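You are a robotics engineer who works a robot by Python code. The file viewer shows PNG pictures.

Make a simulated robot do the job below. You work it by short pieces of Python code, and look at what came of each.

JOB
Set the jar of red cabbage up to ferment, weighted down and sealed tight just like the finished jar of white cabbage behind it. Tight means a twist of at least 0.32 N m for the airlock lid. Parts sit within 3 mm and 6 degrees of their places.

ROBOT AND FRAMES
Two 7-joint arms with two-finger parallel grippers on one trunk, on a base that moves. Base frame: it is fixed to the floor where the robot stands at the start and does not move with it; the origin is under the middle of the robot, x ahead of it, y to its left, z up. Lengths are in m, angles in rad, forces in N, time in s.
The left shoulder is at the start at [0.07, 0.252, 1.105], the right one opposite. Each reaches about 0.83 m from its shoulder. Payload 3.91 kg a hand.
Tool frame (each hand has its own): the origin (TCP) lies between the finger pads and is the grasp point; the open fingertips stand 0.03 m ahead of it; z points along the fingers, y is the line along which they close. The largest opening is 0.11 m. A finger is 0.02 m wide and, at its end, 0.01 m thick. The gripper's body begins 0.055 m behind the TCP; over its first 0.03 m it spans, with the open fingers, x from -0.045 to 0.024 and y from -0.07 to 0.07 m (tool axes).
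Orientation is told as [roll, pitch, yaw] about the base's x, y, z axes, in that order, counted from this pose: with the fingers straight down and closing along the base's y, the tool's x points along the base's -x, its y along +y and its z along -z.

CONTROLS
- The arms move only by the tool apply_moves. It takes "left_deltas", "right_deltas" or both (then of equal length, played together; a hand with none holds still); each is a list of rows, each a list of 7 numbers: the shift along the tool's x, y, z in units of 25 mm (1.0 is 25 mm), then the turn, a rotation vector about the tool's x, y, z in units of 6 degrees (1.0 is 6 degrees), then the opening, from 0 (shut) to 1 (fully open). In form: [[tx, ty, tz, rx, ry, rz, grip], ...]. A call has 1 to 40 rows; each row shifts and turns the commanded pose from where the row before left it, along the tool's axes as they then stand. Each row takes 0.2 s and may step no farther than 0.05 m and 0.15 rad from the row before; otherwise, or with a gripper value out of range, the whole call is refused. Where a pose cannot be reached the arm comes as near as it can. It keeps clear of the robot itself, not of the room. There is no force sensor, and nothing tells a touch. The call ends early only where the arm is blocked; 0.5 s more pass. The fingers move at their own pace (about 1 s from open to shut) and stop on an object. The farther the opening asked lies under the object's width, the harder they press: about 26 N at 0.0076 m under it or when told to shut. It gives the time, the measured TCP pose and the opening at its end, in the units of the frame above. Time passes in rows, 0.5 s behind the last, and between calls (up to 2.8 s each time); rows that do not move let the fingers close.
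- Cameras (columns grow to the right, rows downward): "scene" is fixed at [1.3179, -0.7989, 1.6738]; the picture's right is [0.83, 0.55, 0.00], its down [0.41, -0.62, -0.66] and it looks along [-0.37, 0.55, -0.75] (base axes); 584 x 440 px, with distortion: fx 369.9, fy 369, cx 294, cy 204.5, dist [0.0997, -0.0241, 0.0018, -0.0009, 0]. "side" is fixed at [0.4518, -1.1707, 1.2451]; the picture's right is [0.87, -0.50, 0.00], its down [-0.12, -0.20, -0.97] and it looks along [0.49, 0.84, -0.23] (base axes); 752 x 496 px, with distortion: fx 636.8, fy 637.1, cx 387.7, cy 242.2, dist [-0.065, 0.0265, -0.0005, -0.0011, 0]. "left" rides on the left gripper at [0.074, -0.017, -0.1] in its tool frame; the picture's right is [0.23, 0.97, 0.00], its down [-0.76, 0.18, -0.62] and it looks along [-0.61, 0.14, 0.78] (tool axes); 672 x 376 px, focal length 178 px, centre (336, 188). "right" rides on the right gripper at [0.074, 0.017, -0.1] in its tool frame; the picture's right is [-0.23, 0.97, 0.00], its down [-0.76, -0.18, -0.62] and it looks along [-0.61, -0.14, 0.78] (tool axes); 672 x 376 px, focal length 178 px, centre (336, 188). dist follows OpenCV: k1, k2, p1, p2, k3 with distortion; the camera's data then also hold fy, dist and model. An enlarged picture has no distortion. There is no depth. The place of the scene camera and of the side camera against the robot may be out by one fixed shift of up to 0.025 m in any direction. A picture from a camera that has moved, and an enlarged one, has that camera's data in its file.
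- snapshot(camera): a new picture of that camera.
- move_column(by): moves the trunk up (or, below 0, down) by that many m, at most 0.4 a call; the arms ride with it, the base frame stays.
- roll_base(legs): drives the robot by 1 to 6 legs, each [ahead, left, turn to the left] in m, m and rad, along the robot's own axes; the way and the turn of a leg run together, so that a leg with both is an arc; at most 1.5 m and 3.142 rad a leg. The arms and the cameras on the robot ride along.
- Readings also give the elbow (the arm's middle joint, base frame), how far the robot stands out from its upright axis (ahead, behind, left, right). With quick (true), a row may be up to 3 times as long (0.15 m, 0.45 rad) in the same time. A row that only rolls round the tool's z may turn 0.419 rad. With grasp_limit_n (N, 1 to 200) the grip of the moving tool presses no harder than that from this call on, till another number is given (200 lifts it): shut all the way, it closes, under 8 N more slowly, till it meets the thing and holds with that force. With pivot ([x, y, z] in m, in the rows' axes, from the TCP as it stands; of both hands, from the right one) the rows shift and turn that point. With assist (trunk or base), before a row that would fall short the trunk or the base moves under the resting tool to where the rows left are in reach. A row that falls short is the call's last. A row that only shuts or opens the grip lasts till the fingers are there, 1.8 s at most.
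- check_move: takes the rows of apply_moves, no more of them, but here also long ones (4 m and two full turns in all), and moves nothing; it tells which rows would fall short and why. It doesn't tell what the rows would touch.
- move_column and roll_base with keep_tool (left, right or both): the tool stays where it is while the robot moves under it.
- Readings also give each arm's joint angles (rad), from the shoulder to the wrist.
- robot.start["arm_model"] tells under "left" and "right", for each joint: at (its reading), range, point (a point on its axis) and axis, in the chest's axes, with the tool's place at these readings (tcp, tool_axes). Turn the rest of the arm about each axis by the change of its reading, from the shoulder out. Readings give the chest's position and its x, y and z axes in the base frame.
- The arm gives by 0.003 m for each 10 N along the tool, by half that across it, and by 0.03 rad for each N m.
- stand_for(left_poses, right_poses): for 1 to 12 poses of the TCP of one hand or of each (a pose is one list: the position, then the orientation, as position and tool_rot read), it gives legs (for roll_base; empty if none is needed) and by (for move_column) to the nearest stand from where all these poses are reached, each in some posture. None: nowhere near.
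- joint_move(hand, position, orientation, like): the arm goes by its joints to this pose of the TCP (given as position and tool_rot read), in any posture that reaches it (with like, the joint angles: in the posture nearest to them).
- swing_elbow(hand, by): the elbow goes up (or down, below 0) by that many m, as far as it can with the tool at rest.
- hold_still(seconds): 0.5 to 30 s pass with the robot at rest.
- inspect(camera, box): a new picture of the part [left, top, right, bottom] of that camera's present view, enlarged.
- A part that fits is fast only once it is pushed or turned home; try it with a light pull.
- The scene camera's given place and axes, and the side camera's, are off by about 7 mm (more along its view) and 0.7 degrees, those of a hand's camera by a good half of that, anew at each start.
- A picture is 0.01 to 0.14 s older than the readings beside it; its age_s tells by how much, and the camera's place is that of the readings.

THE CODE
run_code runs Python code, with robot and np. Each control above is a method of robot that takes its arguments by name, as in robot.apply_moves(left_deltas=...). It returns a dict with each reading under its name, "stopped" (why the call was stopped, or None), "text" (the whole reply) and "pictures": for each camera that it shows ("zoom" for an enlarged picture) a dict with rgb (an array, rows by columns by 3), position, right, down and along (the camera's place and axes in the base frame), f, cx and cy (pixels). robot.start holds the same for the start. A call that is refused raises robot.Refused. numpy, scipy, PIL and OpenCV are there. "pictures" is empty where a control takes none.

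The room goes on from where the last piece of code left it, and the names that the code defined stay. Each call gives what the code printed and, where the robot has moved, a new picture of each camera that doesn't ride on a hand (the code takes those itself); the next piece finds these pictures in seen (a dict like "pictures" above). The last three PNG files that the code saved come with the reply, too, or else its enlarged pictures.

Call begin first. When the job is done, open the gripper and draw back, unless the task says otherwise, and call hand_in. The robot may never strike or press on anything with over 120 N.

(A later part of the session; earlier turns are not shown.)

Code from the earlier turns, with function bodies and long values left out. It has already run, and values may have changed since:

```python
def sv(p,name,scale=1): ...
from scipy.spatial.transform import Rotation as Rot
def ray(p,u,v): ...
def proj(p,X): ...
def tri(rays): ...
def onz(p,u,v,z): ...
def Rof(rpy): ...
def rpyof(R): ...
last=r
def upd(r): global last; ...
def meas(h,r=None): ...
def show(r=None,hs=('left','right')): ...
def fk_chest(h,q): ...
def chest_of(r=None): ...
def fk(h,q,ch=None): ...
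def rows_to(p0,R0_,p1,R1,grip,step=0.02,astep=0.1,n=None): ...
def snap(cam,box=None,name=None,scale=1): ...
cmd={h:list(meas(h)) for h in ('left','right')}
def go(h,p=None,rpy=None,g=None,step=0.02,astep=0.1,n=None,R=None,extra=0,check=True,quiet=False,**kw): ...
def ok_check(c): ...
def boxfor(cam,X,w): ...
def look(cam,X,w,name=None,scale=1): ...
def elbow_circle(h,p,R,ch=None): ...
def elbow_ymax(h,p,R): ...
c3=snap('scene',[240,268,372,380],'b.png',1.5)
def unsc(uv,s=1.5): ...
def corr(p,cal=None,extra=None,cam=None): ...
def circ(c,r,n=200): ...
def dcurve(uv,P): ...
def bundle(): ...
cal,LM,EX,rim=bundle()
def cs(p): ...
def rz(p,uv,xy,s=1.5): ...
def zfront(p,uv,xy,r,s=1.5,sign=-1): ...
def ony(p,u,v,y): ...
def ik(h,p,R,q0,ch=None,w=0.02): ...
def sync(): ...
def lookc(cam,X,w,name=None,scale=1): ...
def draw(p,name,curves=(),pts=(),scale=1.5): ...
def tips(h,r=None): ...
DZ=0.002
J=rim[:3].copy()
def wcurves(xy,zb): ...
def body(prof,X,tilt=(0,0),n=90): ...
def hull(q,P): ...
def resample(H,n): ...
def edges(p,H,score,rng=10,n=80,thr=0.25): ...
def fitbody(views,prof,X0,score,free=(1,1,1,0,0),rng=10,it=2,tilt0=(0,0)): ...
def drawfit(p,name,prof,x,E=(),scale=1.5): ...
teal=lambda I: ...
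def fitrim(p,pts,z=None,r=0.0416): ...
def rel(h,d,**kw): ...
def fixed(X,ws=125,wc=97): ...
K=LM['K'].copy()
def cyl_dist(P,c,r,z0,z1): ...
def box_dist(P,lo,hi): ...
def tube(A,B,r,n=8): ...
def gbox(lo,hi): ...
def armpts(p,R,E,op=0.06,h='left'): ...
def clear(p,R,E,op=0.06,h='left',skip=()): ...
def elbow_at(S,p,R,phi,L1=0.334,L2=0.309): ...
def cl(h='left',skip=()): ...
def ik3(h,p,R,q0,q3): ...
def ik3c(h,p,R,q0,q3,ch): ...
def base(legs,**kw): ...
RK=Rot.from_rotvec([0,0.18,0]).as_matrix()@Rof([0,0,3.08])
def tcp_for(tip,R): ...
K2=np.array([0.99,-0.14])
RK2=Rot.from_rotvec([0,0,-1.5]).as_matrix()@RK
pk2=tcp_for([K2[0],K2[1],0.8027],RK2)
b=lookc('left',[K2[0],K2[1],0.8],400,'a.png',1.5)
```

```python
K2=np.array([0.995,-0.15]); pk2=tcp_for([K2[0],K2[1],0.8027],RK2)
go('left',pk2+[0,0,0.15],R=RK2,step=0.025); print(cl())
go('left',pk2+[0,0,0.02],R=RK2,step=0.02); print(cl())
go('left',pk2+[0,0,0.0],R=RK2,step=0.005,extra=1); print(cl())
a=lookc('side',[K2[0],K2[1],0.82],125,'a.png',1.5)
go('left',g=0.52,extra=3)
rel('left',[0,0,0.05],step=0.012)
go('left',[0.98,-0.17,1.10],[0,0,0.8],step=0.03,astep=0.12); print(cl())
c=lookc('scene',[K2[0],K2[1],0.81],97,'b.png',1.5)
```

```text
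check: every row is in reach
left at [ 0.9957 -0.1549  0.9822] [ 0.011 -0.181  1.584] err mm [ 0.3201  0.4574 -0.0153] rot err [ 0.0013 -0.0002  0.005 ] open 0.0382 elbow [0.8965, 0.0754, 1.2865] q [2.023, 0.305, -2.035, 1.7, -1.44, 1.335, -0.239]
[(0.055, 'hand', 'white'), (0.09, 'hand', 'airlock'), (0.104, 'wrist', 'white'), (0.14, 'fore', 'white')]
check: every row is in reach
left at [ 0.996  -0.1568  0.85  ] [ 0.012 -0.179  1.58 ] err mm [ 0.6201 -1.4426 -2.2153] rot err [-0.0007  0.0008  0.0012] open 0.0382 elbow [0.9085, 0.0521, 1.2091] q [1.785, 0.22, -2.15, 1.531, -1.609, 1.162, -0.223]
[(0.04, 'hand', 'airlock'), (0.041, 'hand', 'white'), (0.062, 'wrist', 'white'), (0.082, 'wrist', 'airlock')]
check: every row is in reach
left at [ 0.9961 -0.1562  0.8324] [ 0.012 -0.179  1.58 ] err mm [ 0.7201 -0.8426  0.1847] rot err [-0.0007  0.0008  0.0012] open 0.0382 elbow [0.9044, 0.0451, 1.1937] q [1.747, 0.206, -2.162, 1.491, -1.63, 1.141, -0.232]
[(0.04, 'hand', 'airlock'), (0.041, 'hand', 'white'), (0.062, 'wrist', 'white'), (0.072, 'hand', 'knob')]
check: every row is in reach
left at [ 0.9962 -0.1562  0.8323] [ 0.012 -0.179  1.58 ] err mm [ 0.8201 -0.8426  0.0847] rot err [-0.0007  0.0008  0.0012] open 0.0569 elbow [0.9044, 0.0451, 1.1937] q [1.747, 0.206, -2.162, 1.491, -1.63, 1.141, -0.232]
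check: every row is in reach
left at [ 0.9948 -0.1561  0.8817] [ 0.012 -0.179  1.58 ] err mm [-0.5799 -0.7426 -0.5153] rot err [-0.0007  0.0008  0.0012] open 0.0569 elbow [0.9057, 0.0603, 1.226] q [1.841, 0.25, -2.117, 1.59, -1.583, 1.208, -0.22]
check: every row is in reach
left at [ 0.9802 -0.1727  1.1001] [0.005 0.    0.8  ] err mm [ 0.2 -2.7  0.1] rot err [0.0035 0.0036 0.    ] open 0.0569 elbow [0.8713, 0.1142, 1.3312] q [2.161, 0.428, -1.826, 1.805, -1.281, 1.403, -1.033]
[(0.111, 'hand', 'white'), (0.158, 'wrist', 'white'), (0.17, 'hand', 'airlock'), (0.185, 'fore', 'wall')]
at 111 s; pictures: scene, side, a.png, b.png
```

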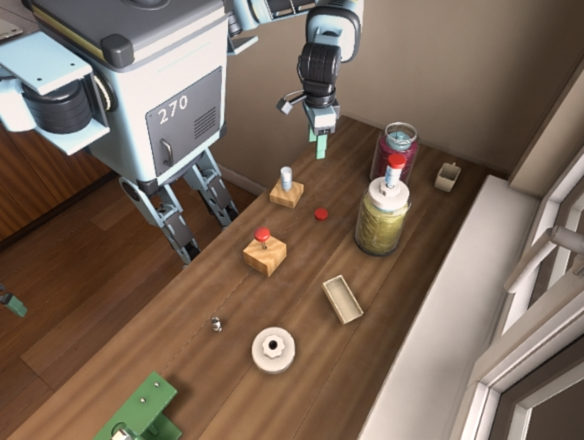

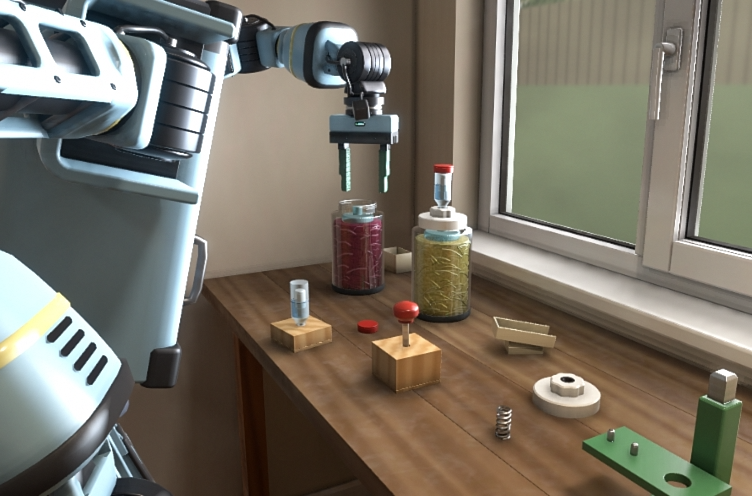

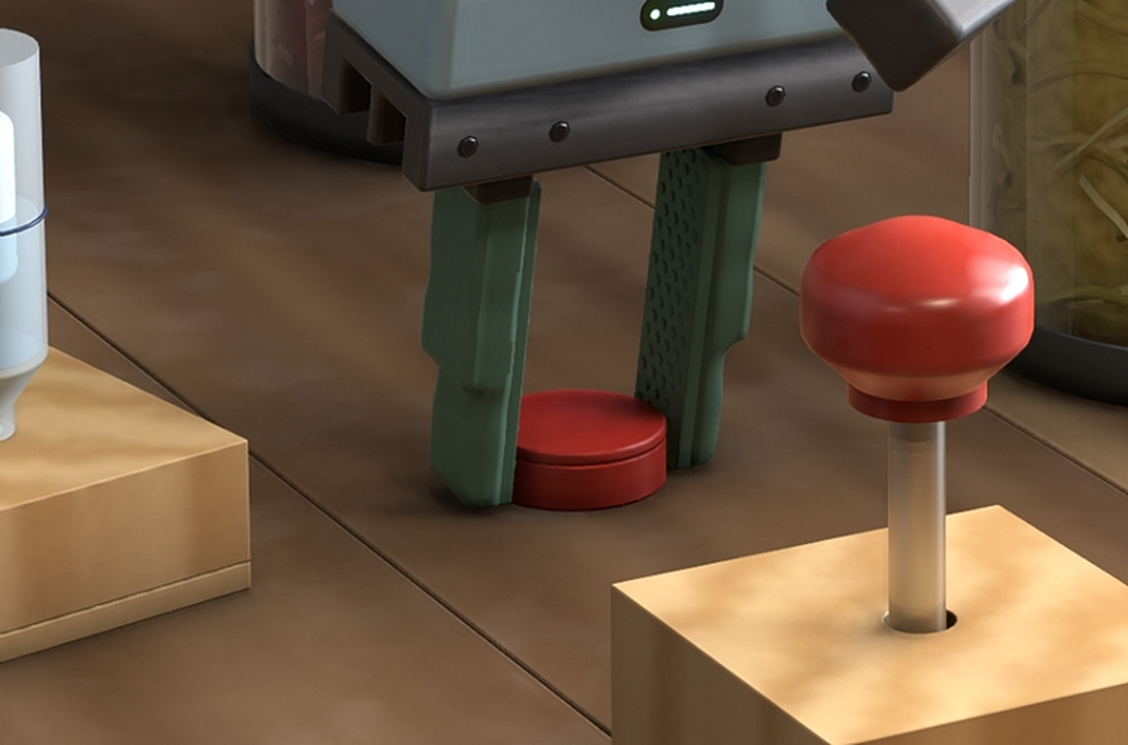

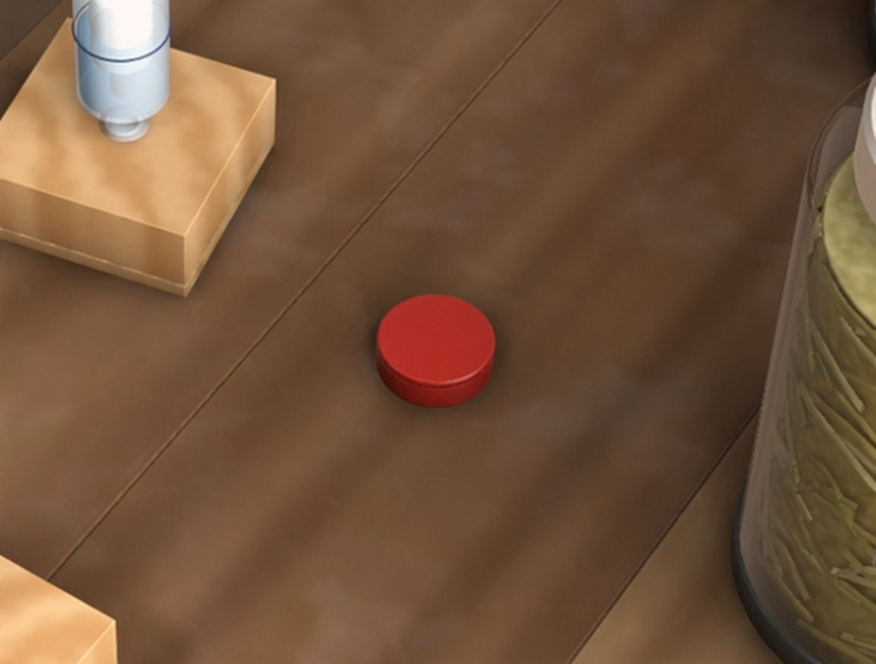

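```python
H=LM['H'].copy()
L=np.array([onz(cs(c3),*unsc(u),0.832)[:2]-H[:2] for u in [(245,397),(291,420),(309,463),(286,513),(236,532),(189,512),(172,461),(200,413)]])
ang=np.arctan2(L[:,1],L[:,0]); ph=np.angle(np.exp(8j*ang).sum())/8; print(np.degrees(ang),np.linalg.norm(L,axis=1),np.degrees(ph))
go('left',[0.95,-0.20,1.12],[0,0,0.4],g=0.65)
base([[0.04,-0.23,0],[0,0,-0.25]])
yaw=ph+np.pi/8   # valley direction, repeats every 45 deg
while yaw>-0.2: yaw-=np.pi/4
yaw+=np.pi/4; print('yaw',yaw)
go('left',[H[0]-0.01,H[1],0.98],[0,0,yaw],step=0.025); print(cl())
b=lookc('left',H,200); draw(b,'a.png',[circ(H,0.0105,40),circ([H[0],H[1],0.8175],0.046)],tips('left'))
```

```text
[ 119.6948   72.1536   31.5662  -13.3213  -56.6764  -99.7815 -146.8102  163.2571] [0.0241 0.0243 0.0259 0.026  0.0256 0.0253 0.0245 0.0234] -13.730301520215152
check: every row is in reach
left at [ 0.95   -0.2008  1.1191] [ 0.002 -0.001  0.401] err mm [ 0.  -0.8 -0.9] rot err [ 0.0022 -0.0001  0.001 ] open 0.0711 elbow [0.8785, 0.0967, 1.3366] q [2.162, 0.377, -1.742, 1.857, -1.269, 1.449, -1.311]
STOPPED: stopped in leg 1: the robot was blocked (the scanner: something stands in the base's way); the commanded pose is now the measured one
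left [ 0.9736 -0.3411  1.1194] [0.002 0.    0.405] open 0.0711 elbow [ 0.9002 -0.0403  1.3403] q [ 2.162  0.377 -1.742  1.855 -1.267  1.449 -1.309]
right [ 0.5001 -0.9704  0.7998] [ 0.003  0.004 -0.986] open 0.11 elbow [ 0.3873 -0.8997  1.2661] q [ 1.545  2.335 -2.485  1.904 -1.817  0.469 -2.531]
t 120.2 base [0.5721, -0.3887, 0.003] chest [0.5808, -0.3898, 1.2381] trunk [-0.486, 0.028] out [0.447, 0.28, 0.409, 0.636]
yaw 0.15306011287938692
check: left hand would fall short: row 11, 12 (row 11: the arm would meet the robot's body; short by 0.024 m and 0.017 rad; no clear posture reaches the last pose from here; it does with the base 0.1 m ahead and 0.0 to the left; it does with the tool turned by [-0.524, -0.087, 0.0] rad about the base axes; with assist the robot looks for a place from which the rows are in reach)
Traceback (most recent call last):
  File "code40", line 10, in <module>
    go('left',[H[0]-0.01,H[1],0.98],[0,0,yaw],step=0.025); print(cl())
    ~~^^^^^^^^^^^^^^^^^^^^^^^^^^^^^^^^^^^^^^^^^^^^^^^^^^^
  File "code10", line 15, in go
    if not ok_check(c): raise RuntimeError('check failed: '+c['text'])
                        ^^^^^^^^^^^^^^^^^^^^^^^^^^^^^^^^^^^^^^^^^^^^^^
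RuntimeError: check failed: left hand would fall short: row 11, 12 (row 11: the arm would meet the robot's body; short by 0.024 m and 0.017 rad; no clear posture reaches the last pose from here; it does with the base 0.1 m ahead and 0.0 to the left; it does with the tool turned by [-0.524, -0.087, 0.0] rad about the base axes; with assist the robot looks for a place from which the rows are in reach)
at 120 s; pictures: scene, side
```

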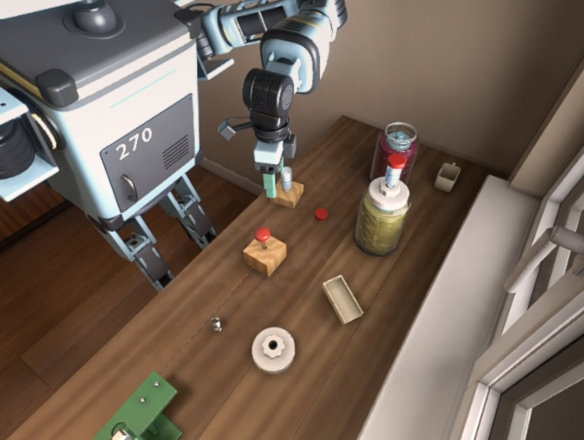

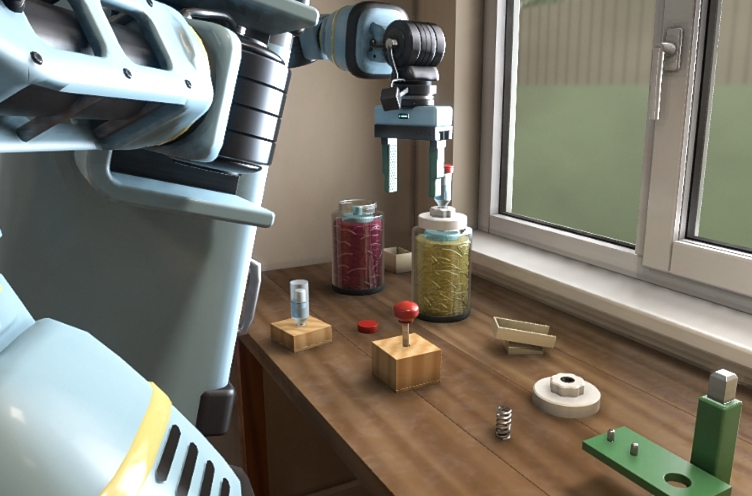

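```python
p=snap('right',name='a.png',scale=1.5); q=snap('left',name='b.png',scale=1.5)
c=snap('scene',[0,150,260,440],'c.png',1.5)
```

```text
at 120 s; pictures: a.png, b.png, c.png
```

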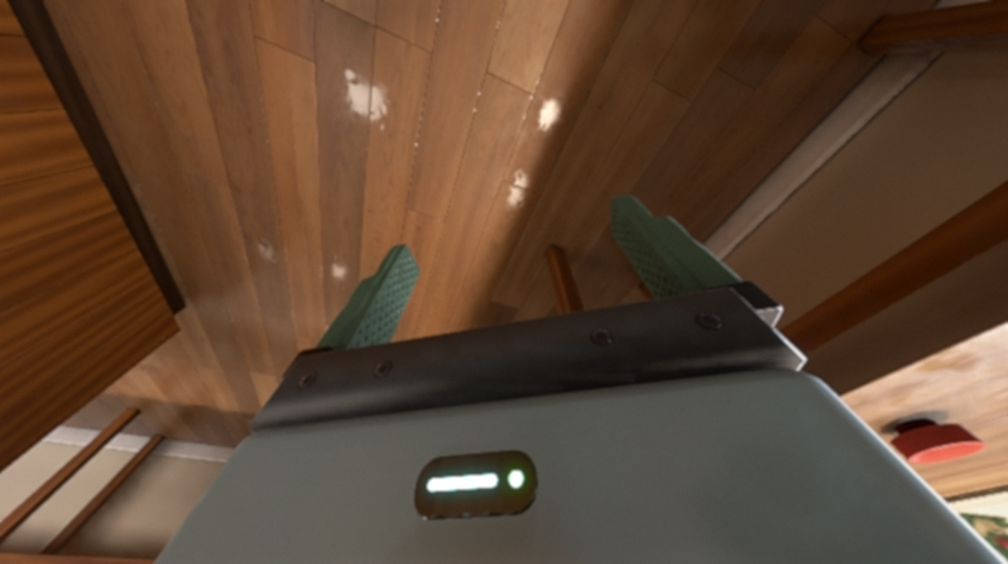

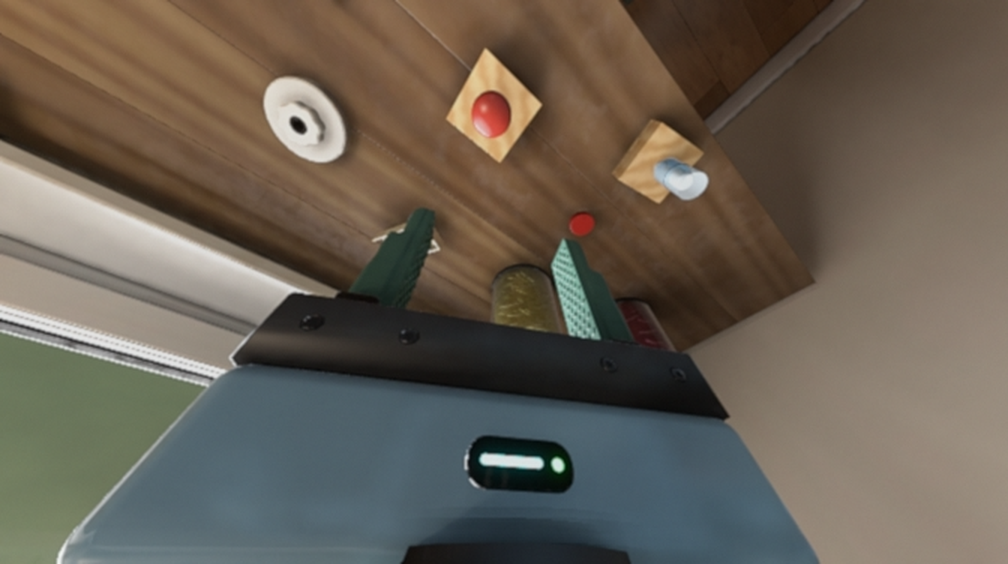

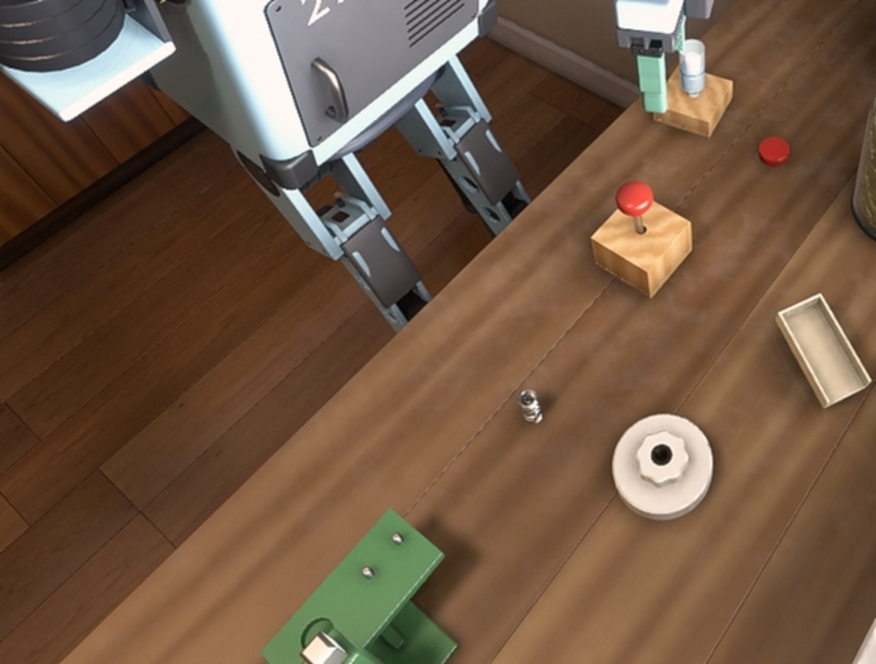

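```python
base([[-0.02,-0.02,0],[0,0,-0.48]])
yaw=ph+np.pi/8
go('left',[H[0]-0.01,H[1],0.98],[0,0,yaw],step=0.025); print(cl())
b=lookc('left',H,200); draw(b,'a.png',[circ(H,0.0105,40),circ([H[0],H[1],0.8175],0.046)],tips('left'))
```

```text
left [ 0.9331 -0.5486  1.1183] [ 0.003 -0.001 -0.072] open 0.0711 elbow [ 1.0068 -0.2514  1.3401] q [ 2.162  0.377 -1.742  1.855 -1.267  1.449 -1.309]
right [ 0.2238 -0.8901  0.7997] [ 0.002  0.004 -1.464] open 0.11 elbow [ 0.156  -0.7715  1.2675] q [ 1.545  2.335 -2.485  1.904 -1.817  0.469 -2.531]
t 124.2 base [0.5541, -0.4091, -0.472] chest [0.5617, -0.4131, 1.2384] trunk [-0.486, 0.028] out [0.447, 0.28, 0.409, 0.636]
check: every row is in reach
left at [ 1.1008 -0.5556  0.9806] [0.001 0.005 0.154] err mm [2.2265 0.6012 0.6   ] rot err [0.0002 0.0051 0.0009] open 0.0711 elbow [1.0197, -0.2683, 1.2498] q [1.878, 0.344, -1.888, 1.299, -1.422, 1.307, -1.592]
[(0.158, 'fore', 'white'), (0.167, 'hand', 'knob'), (0.227, 'fore', 'knob'), (0.23, 'wrist', 'knob')]
at 126 s; pictures: scene, side, a.png
```

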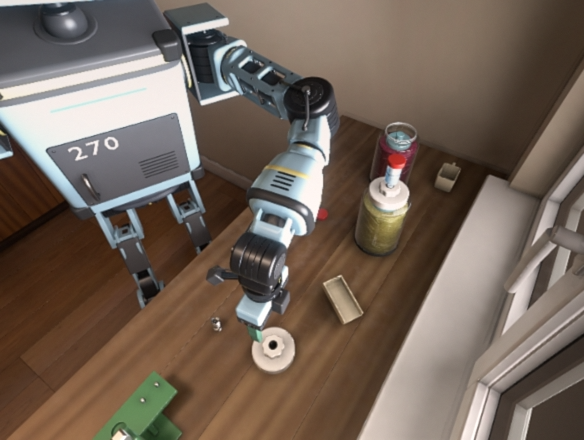

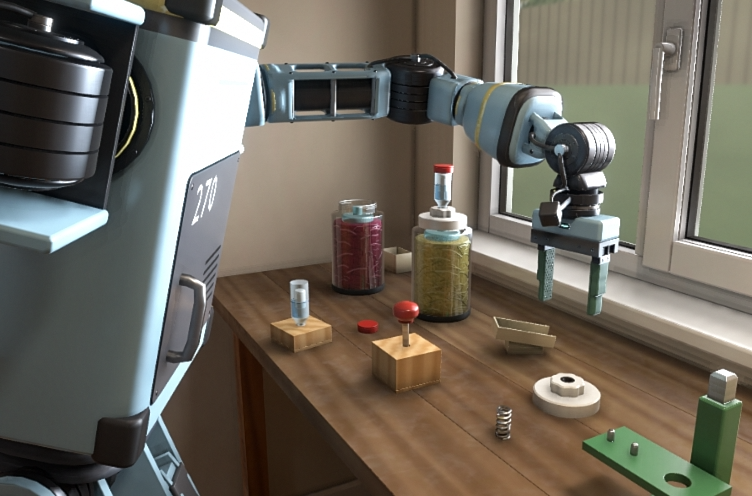

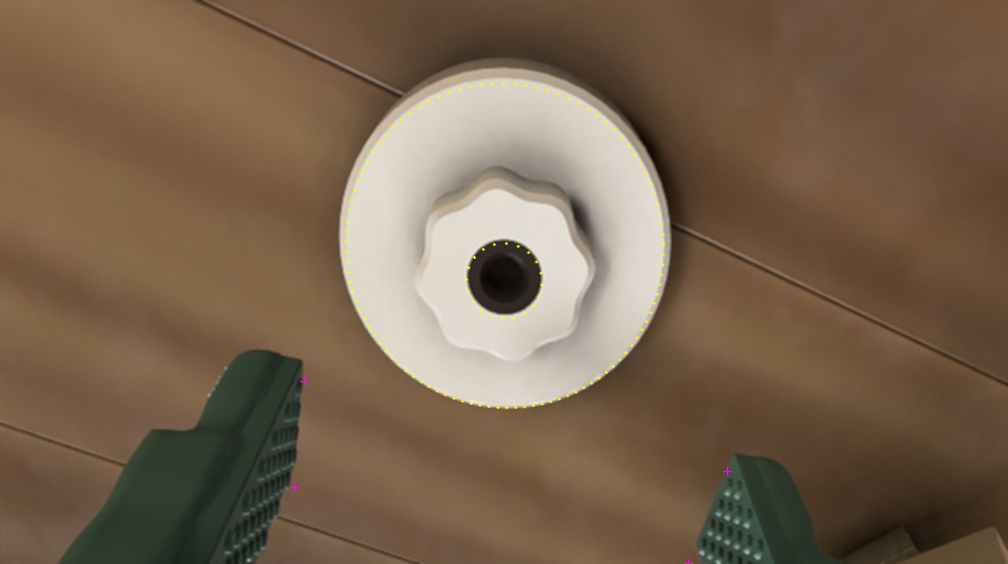

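```python
Hc=onz(cs(b),*unsc((504.5,276.5)),0.8332)
L=np.array([onz(cs(b),*unsc(u),0.8332)[:2]-Hc[:2] for u in [(497,189),(559,209),(588,270),(573,331),(512,357),(449,338),(421,278),(438,214)]])
ang=np.arctan2(L[:,1],L[:,0]); ph2=np.angle(np.exp(8j*ang).sum())/8; print(Hc,np.degrees(ang),np.linalg.norm(L,axis=1),np.degrees(ph2))
yaw=(ph+ph2)/2+np.pi/8
go('left',[H[0]-0.001,H[1],0.885],[0,0,yaw],step=0.02,extra=3); print(cl())
b=lookc('left',H,240); draw(b,'a.png',[circ(H,0.0105,40),circ([H[0],H[1],0.8175],0.046)],tips('left'))
a=lookc('side',H,150); draw(a,'b.png',[circ(H,0.0105,40),circ([H[0],H[1],0.8175],0.046)],tips('left'))
c=lookc('scene',H,97); draw(c,'c.png',[circ(H,0.0105,40),circ([H[0],H[1],0.8175],0.046)],tips('left'))
```

```text
[ 1.1072 -0.5566  0.8332] [-154.0174  162.3835  116.5315   73.3685   26.4102  -20.7087  -66.8632 -111.4323] [0.0228 0.0231 0.0231 0.0249 0.0235 0.0241 0.0232 0.0239] -19.28881356888956
check: every row is in reach
left at [ 1.1065 -0.5559  0.886 ] [-0.005 -0.001  0.106] err mm [-1.0735  0.3012  1.    ] rot err [-0.0049 -0.0015  0.0014] open 0.0711 elbow [1.0145, -0.2837, 1.191] q [1.709, 0.29, -1.923, 1.154, -1.503, 1.178, -1.695]
[(0.137, 'fore', 'white'), (0.142, 'hand', 'knob'), (0.157, 'fore', 'knob'), (0.182, 'wrist', 'knob')]
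at 128 s; pictures: scene, side, a.png, b.png, c.png
```

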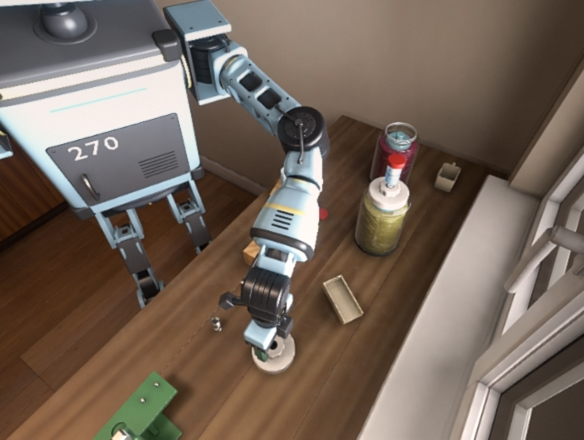

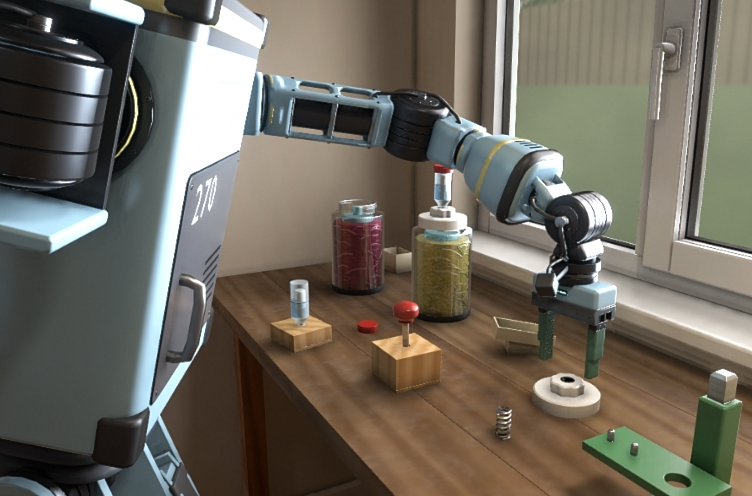

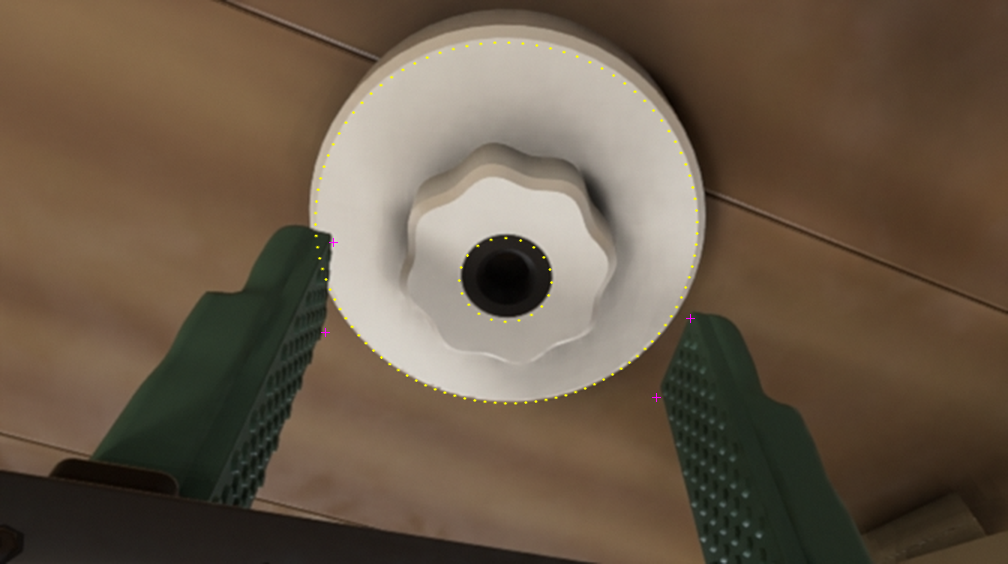

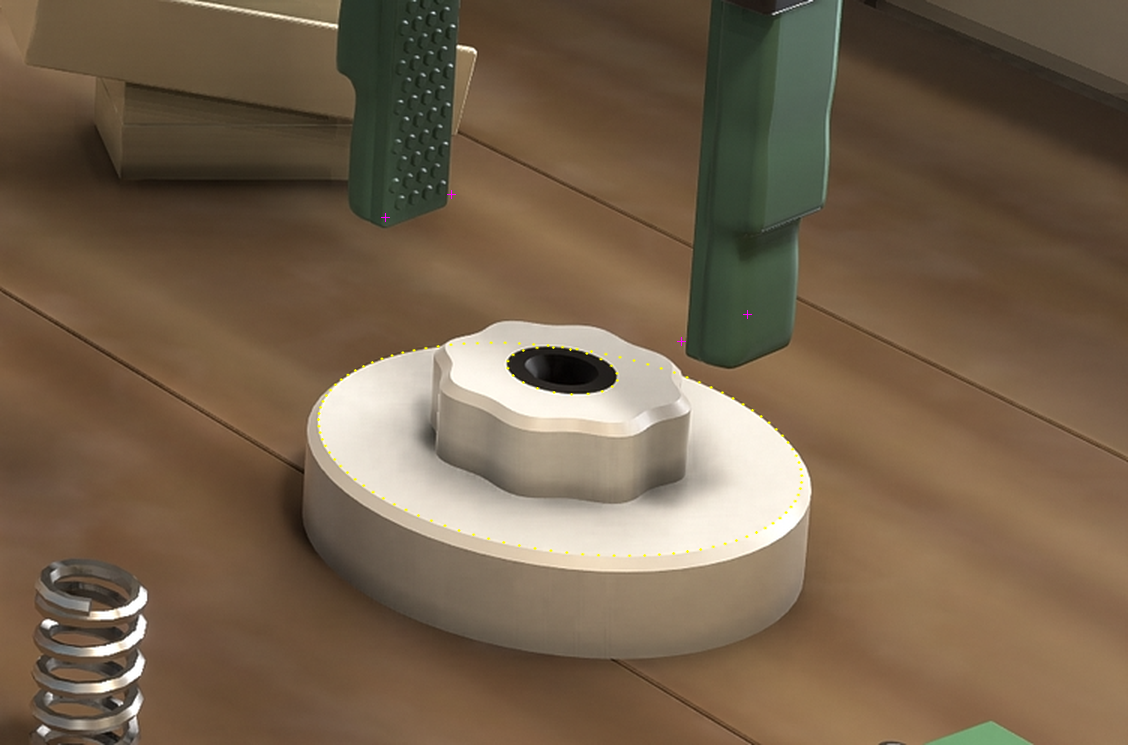

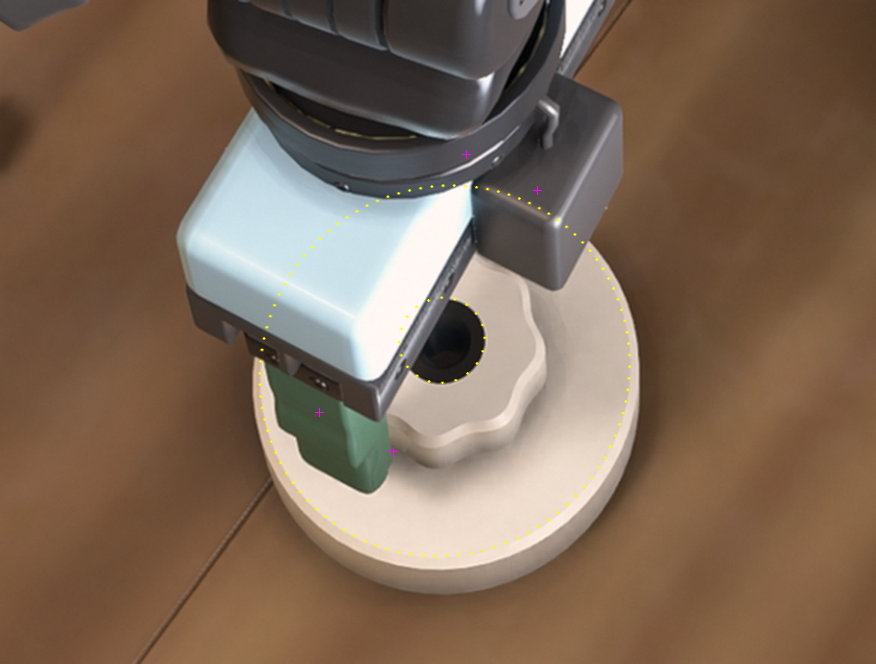

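```python
Hc=onz(cs(b),*unsc((506.5,275.5)),0.8332)
L=np.array([onz(cs(b),*unsc(u),0.8332)[:2]-Hc[:2] for u in [(496,177),(574,196),(608,265),(589,331),(520,362),(445,345),(408,282),(424,211)]])
ang=np.arctan2(L[:,1],L[:,0]); ph3=np.angle(np.exp(8j*ang).sum())/8; print(Hc,np.linalg.norm(L,axis=1),np.degrees(ph3))
yaw=(ph2+ph3)/2+np.pi/8
go('left',[H[0]+0.0003,H[1]-0.0003,0.8487+DZ],[0.003,0,yaw],step=0.008,extra=1)
go('left',g=0.0,extra=3,grasp_limit_n=200)
lid_grasp=[cmd['left'][0].copy(),cmd['left'][1].copy()]
b=lookc('left',H,260); draw(b,'a.png',[circ(H,0.0105,40),circ([H[0],H[1],0.8175],0.046)],tips('left'))
a=lookc('side',H,150); draw(a,'b.png',[circ(H,0.0105,40),circ([H[0],H[1],0.8175],0.046)],tips('left'))
```

```text
[ 1.1072 -0.5563  0.8332] [0.0225 0.0234 0.023  0.0243 0.0235 0.0239 0.0225 0.0231] -19.71369630249539
check: every row is in reach
left at [ 1.1088 -0.5568  0.8512] [-0.     0.006  0.053] err mm [-0.0735 -0.2988  0.5   ] rot err [-0.0033  0.0058  0.0007] open 0.0711 elbow [1.0052, -0.2954, 1.1664] q [1.639, 0.25, -1.929, 1.054, -1.515, 1.141, -1.794]
check: every row is in reach
left at [ 1.1091 -0.5564  0.8512] [0.    0.004 0.053] err mm [0.2265 0.1012 0.5   ] rot err [-0.0032  0.0038  0.0007] open 0.0459 elbow [1.0052, -0.2954, 1.1664] q [1.639, 0.25, -1.929, 1.054, -1.515, 1.141, -1.794]
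at 131 s; pictures: scene, side, a.png, b.png
```

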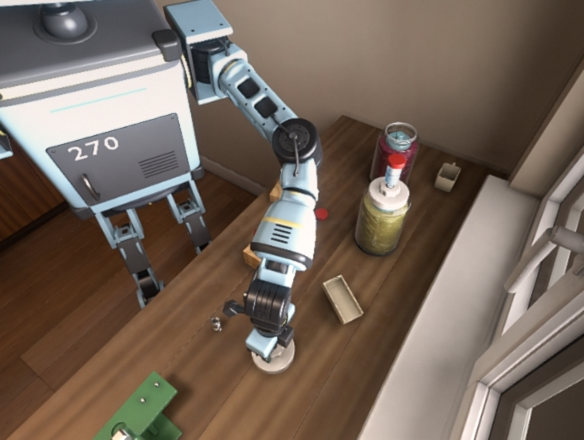

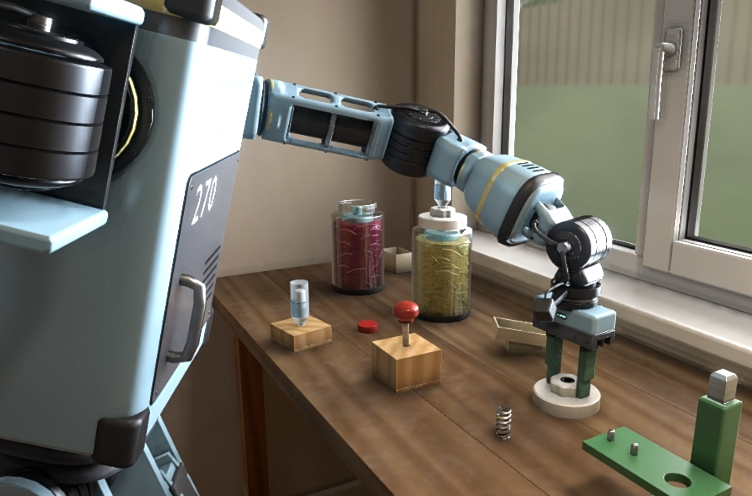

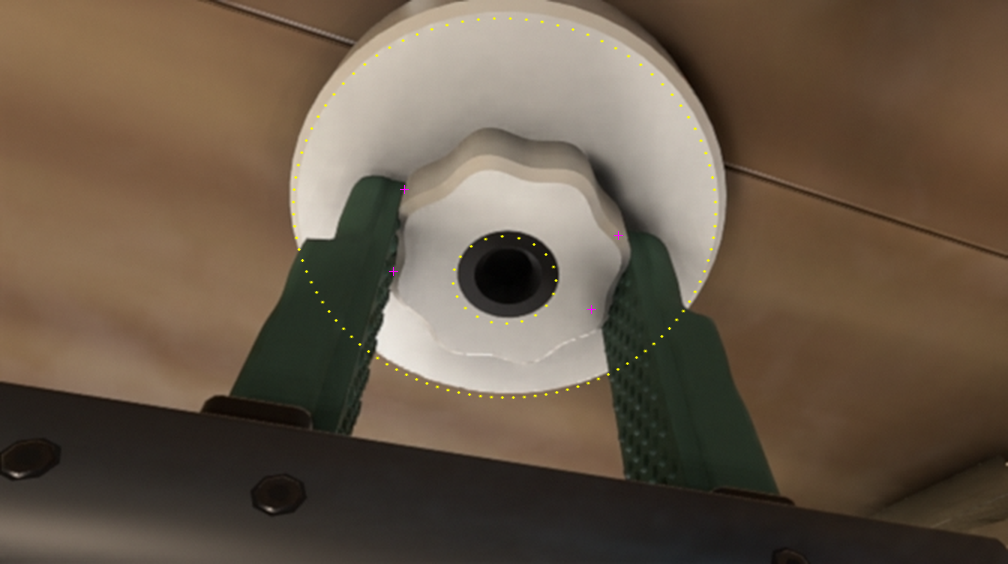

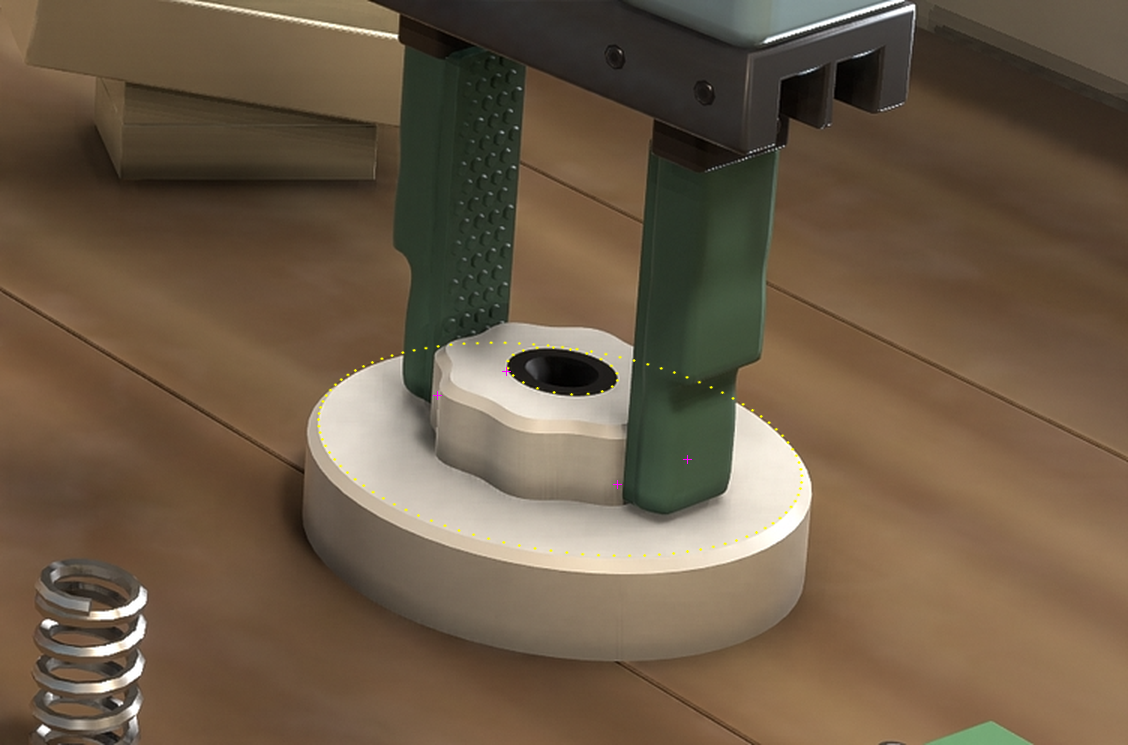

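```python
rel('left',[0,0,0.05],step=0.012)
go('left',[1.05,-0.55,1.05],step=0.025)
go('left',[0.94,-0.54,1.12],[0,0,0.3],step=0.025); print(cl())
base([[0,0,0.473],[0.0,0.16,0]]); print(cl())
b=snap('left',name='a.png',scale=1.5)
```

```text
check: every row is in reach
left at [ 1.1081 -0.557   0.9003] [0.    0.004 0.053] err mm [-0.7735 -0.4988 -0.4   ] rot err [-0.0032  0.0038  0.0007] open 0.0459 elbow [1.0119, -0.2843, 1.1967] q [1.728, 0.295, -1.904, 1.161, -1.496, 1.213, -1.751]
check: every row is in reach
left at [ 1.0503 -0.5488  1.052 ] [0.    0.004 0.053] err mm [0.3 1.2 2. ] rot err [-0.0032  0.0038  0.0007] open 0.0459 elbow [1.0206, -0.2461, 1.288] q [2.012, 0.408, -1.831, 1.539, -1.377, 1.4, -1.525]
check: every row is in reach
left at [ 0.9406 -0.5398  1.1206] [-0.002  0.004  0.298] err mm [0.6 0.2 0.6] rot err [-0.0031  0.0032 -0.002 ] open 0.0459 elbow [1.0053, -0.2425, 1.3425] q [2.175, 0.408, -1.763, 1.866, -1.257, 1.436, -0.965]
[(0.195, 'hand', 'knob'), (0.216, 'fore', 'white'), (0.311, 'wrist', 'knob'), (0.325, 'fore', 'knob')]
left [ 0.954  -0.1884  1.12  ] [0.001 0.003 0.779] open 0.0459 elbow [0.8742 0.1078 1.3436] q [ 2.175  0.408 -1.763  1.868 -1.257  1.436 -0.965]
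right [ 0.4823 -0.8305  0.8007] [ 0.004  0.003 -0.98 ] open 0.11 elbow [ 0.3714 -0.7579  1.2669] q [ 1.546  2.335 -2.487  1.902 -1.82   0.471 -2.527]
t 140.5 base [0.5533, -0.2514, 0.008] chest [0.5603, -0.2512, 1.239] trunk [-0.487, 0.027] out [0.458, 0.28, 0.42, 0.636]
[(0.148, 'hand', 'white'), (0.184, 'hand', 'airlock'), (0.193, 'wrist', 'white'), (0.196, 'fore', 'wall')]
at 141 s; pictures: scene, side, a.png
```

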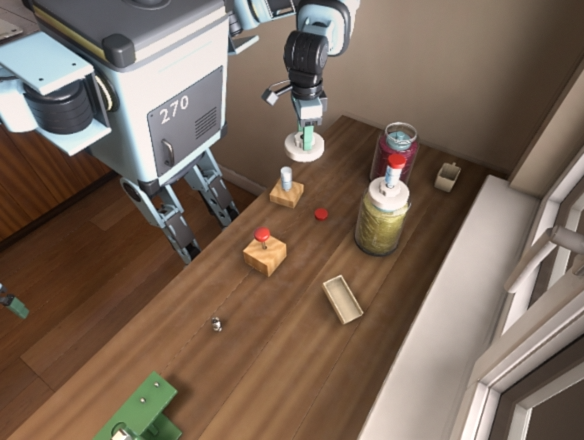

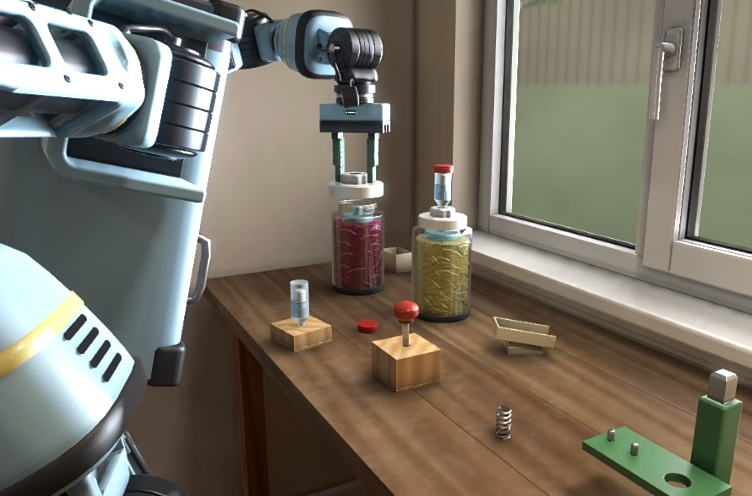

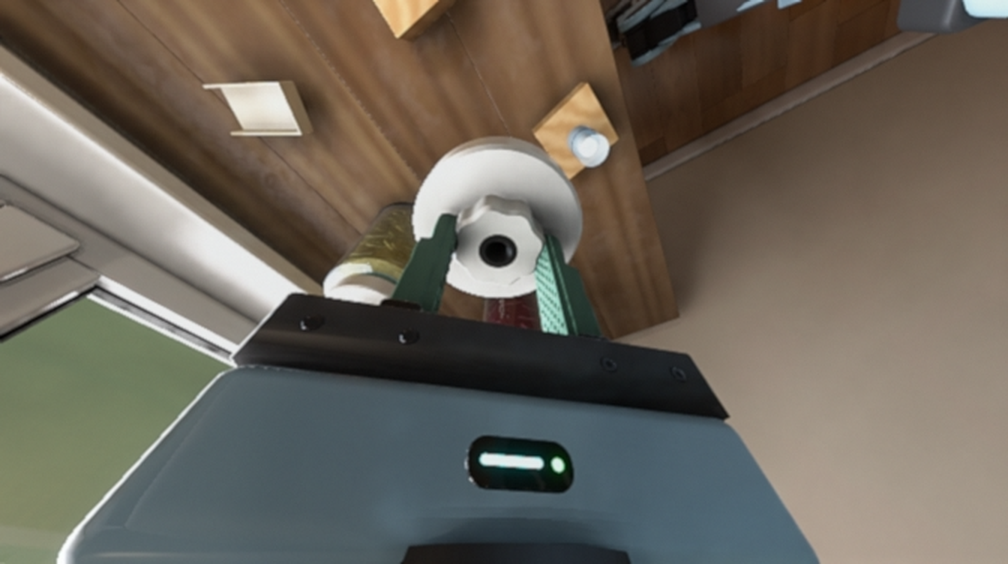

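```python
LP=[(0.048,0),(0.048,0.018),(0.046,0.020)]
lum=lambda I:I.min(2)
print(elbow_ymax('left',[J[0],J[1],1.075],Rof([0,0,1.05])))
go('left',[1.02,0.03,1.11],[0,0,1.05],step=0.025); print(cl())
go('left',[J[0],J[1],1.075],[0,0,1.05],step=0.02,extra=1); print(cl())
recs=[]
for yw in (1.05,2.45,3.85,5.25):
    if yw!=1.05: go('left',[J[0],J[1],1.075],[0,0,yw],astep=0.14,extra=1)
    a,c=fixed(J+[0,0,0.02]); x,E,m=fitbody([a,c],LP,[J[0],J[1],1.0218],lum,free=(1,1,1,1,1)); print(yw,(x[:2]-J[:2])*1000,x[2:],m); recs.append((yw,x))
drawfit(a,'a.png',LP,x,E[0]);drawfit(c,'b.png',LP,x,E[1]); draw(a,'c.png',[circ(J,0.0416),circ([J[0],J[1],0.9549],0.0535)])
```

```text
0.22603842817363715
check: every row is in reach
left at [1.0215 0.0316 1.108 ] [-0.005 -0.002  1.053] err mm [ 1.5  1.6 -2. ] rot err [-0.0007 -0.0053  0.003 ] open 0.0455 elbow [0.7944, 0.2414, 1.3088] q [2.183, 0.888, -1.868, 1.785, -1.349, 1.515, -1.241]
[(0.045, 'fore', 'wall'), (0.088, 'hand', 'redjar'), (0.147, 'hand', 'white'), (0.192, 'wrist', 'white')]
check: every row is in reach
left at [1.1038 0.0964 1.0748] [-0.005 -0.002  1.053] err mm [ 0.7208  1.3529 -0.2   ] rot err [-0.0007 -0.0053  0.003 ] open 0.0455 elbow [0.8242, 0.2218, 1.2901] q [2.051, 0.799, -1.883, 1.361, -1.377, 1.473, -1.574]
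[(0.045, 'hand', 'redjar'), (0.066, 'fore', 'wall'), (0.152, 'hand', 'white'), (0.18, 'wrist', 'redjar')]
1.05 [-0.4815  0.1768] [ 1.0216  0.0096 -0.0056] 0.41679013358759565
check: every row is in reach
left at [1.1051 0.0953 1.0745] [ 0.    -0.002  2.446] err mm [ 2.0208  0.2529 -0.5   ] rot err [ 0.0013  0.0015 -0.004 ] open 0.0455 elbow [0.8202, 0.2177, 1.2953] q [2.105, 0.784, -1.965, 1.356, -1.326, 1.442, -0.187]
2.45 [1.6658 0.0761] [1.0209 0.0054 0.0013] 0.30255489840986277
check: every row is in reach
left at [1.1034 0.0961 1.0742] [ 0.003 -0.001 -2.436] err mm [ 0.3208  1.0529 -0.8   ] rot err [-0.0029 -0.0012 -0.0028] open 0.0455 elbow [0.8239, 0.2169, 1.3072] q [2.15, 0.773, -2.044, 1.36, -1.279, 1.401, 1.204]
3.85 [1.1359 1.7902] [ 1.0207 -0.0025 -0.003 ] 0.39054972414417766
check: every row is in reach
left at [1.1026 0.096  1.077 ] [ 0.    -0.002 -1.029] err mm [-0.4792  0.9529  2.    ] rot err [-0.0017 -0.001   0.0042] open 0.0455 elbow [0.8216, 0.208, 1.324] q [2.206, 0.738, -2.166, 1.353, -1.203, 1.34, 2.587]
5.25 [-0.6953  1.3509] [ 1.022  -0.0018 -0.0049] 0.3270694921762769
at 152 s; pictures: scene, side, a.png, b.png, c.png
```

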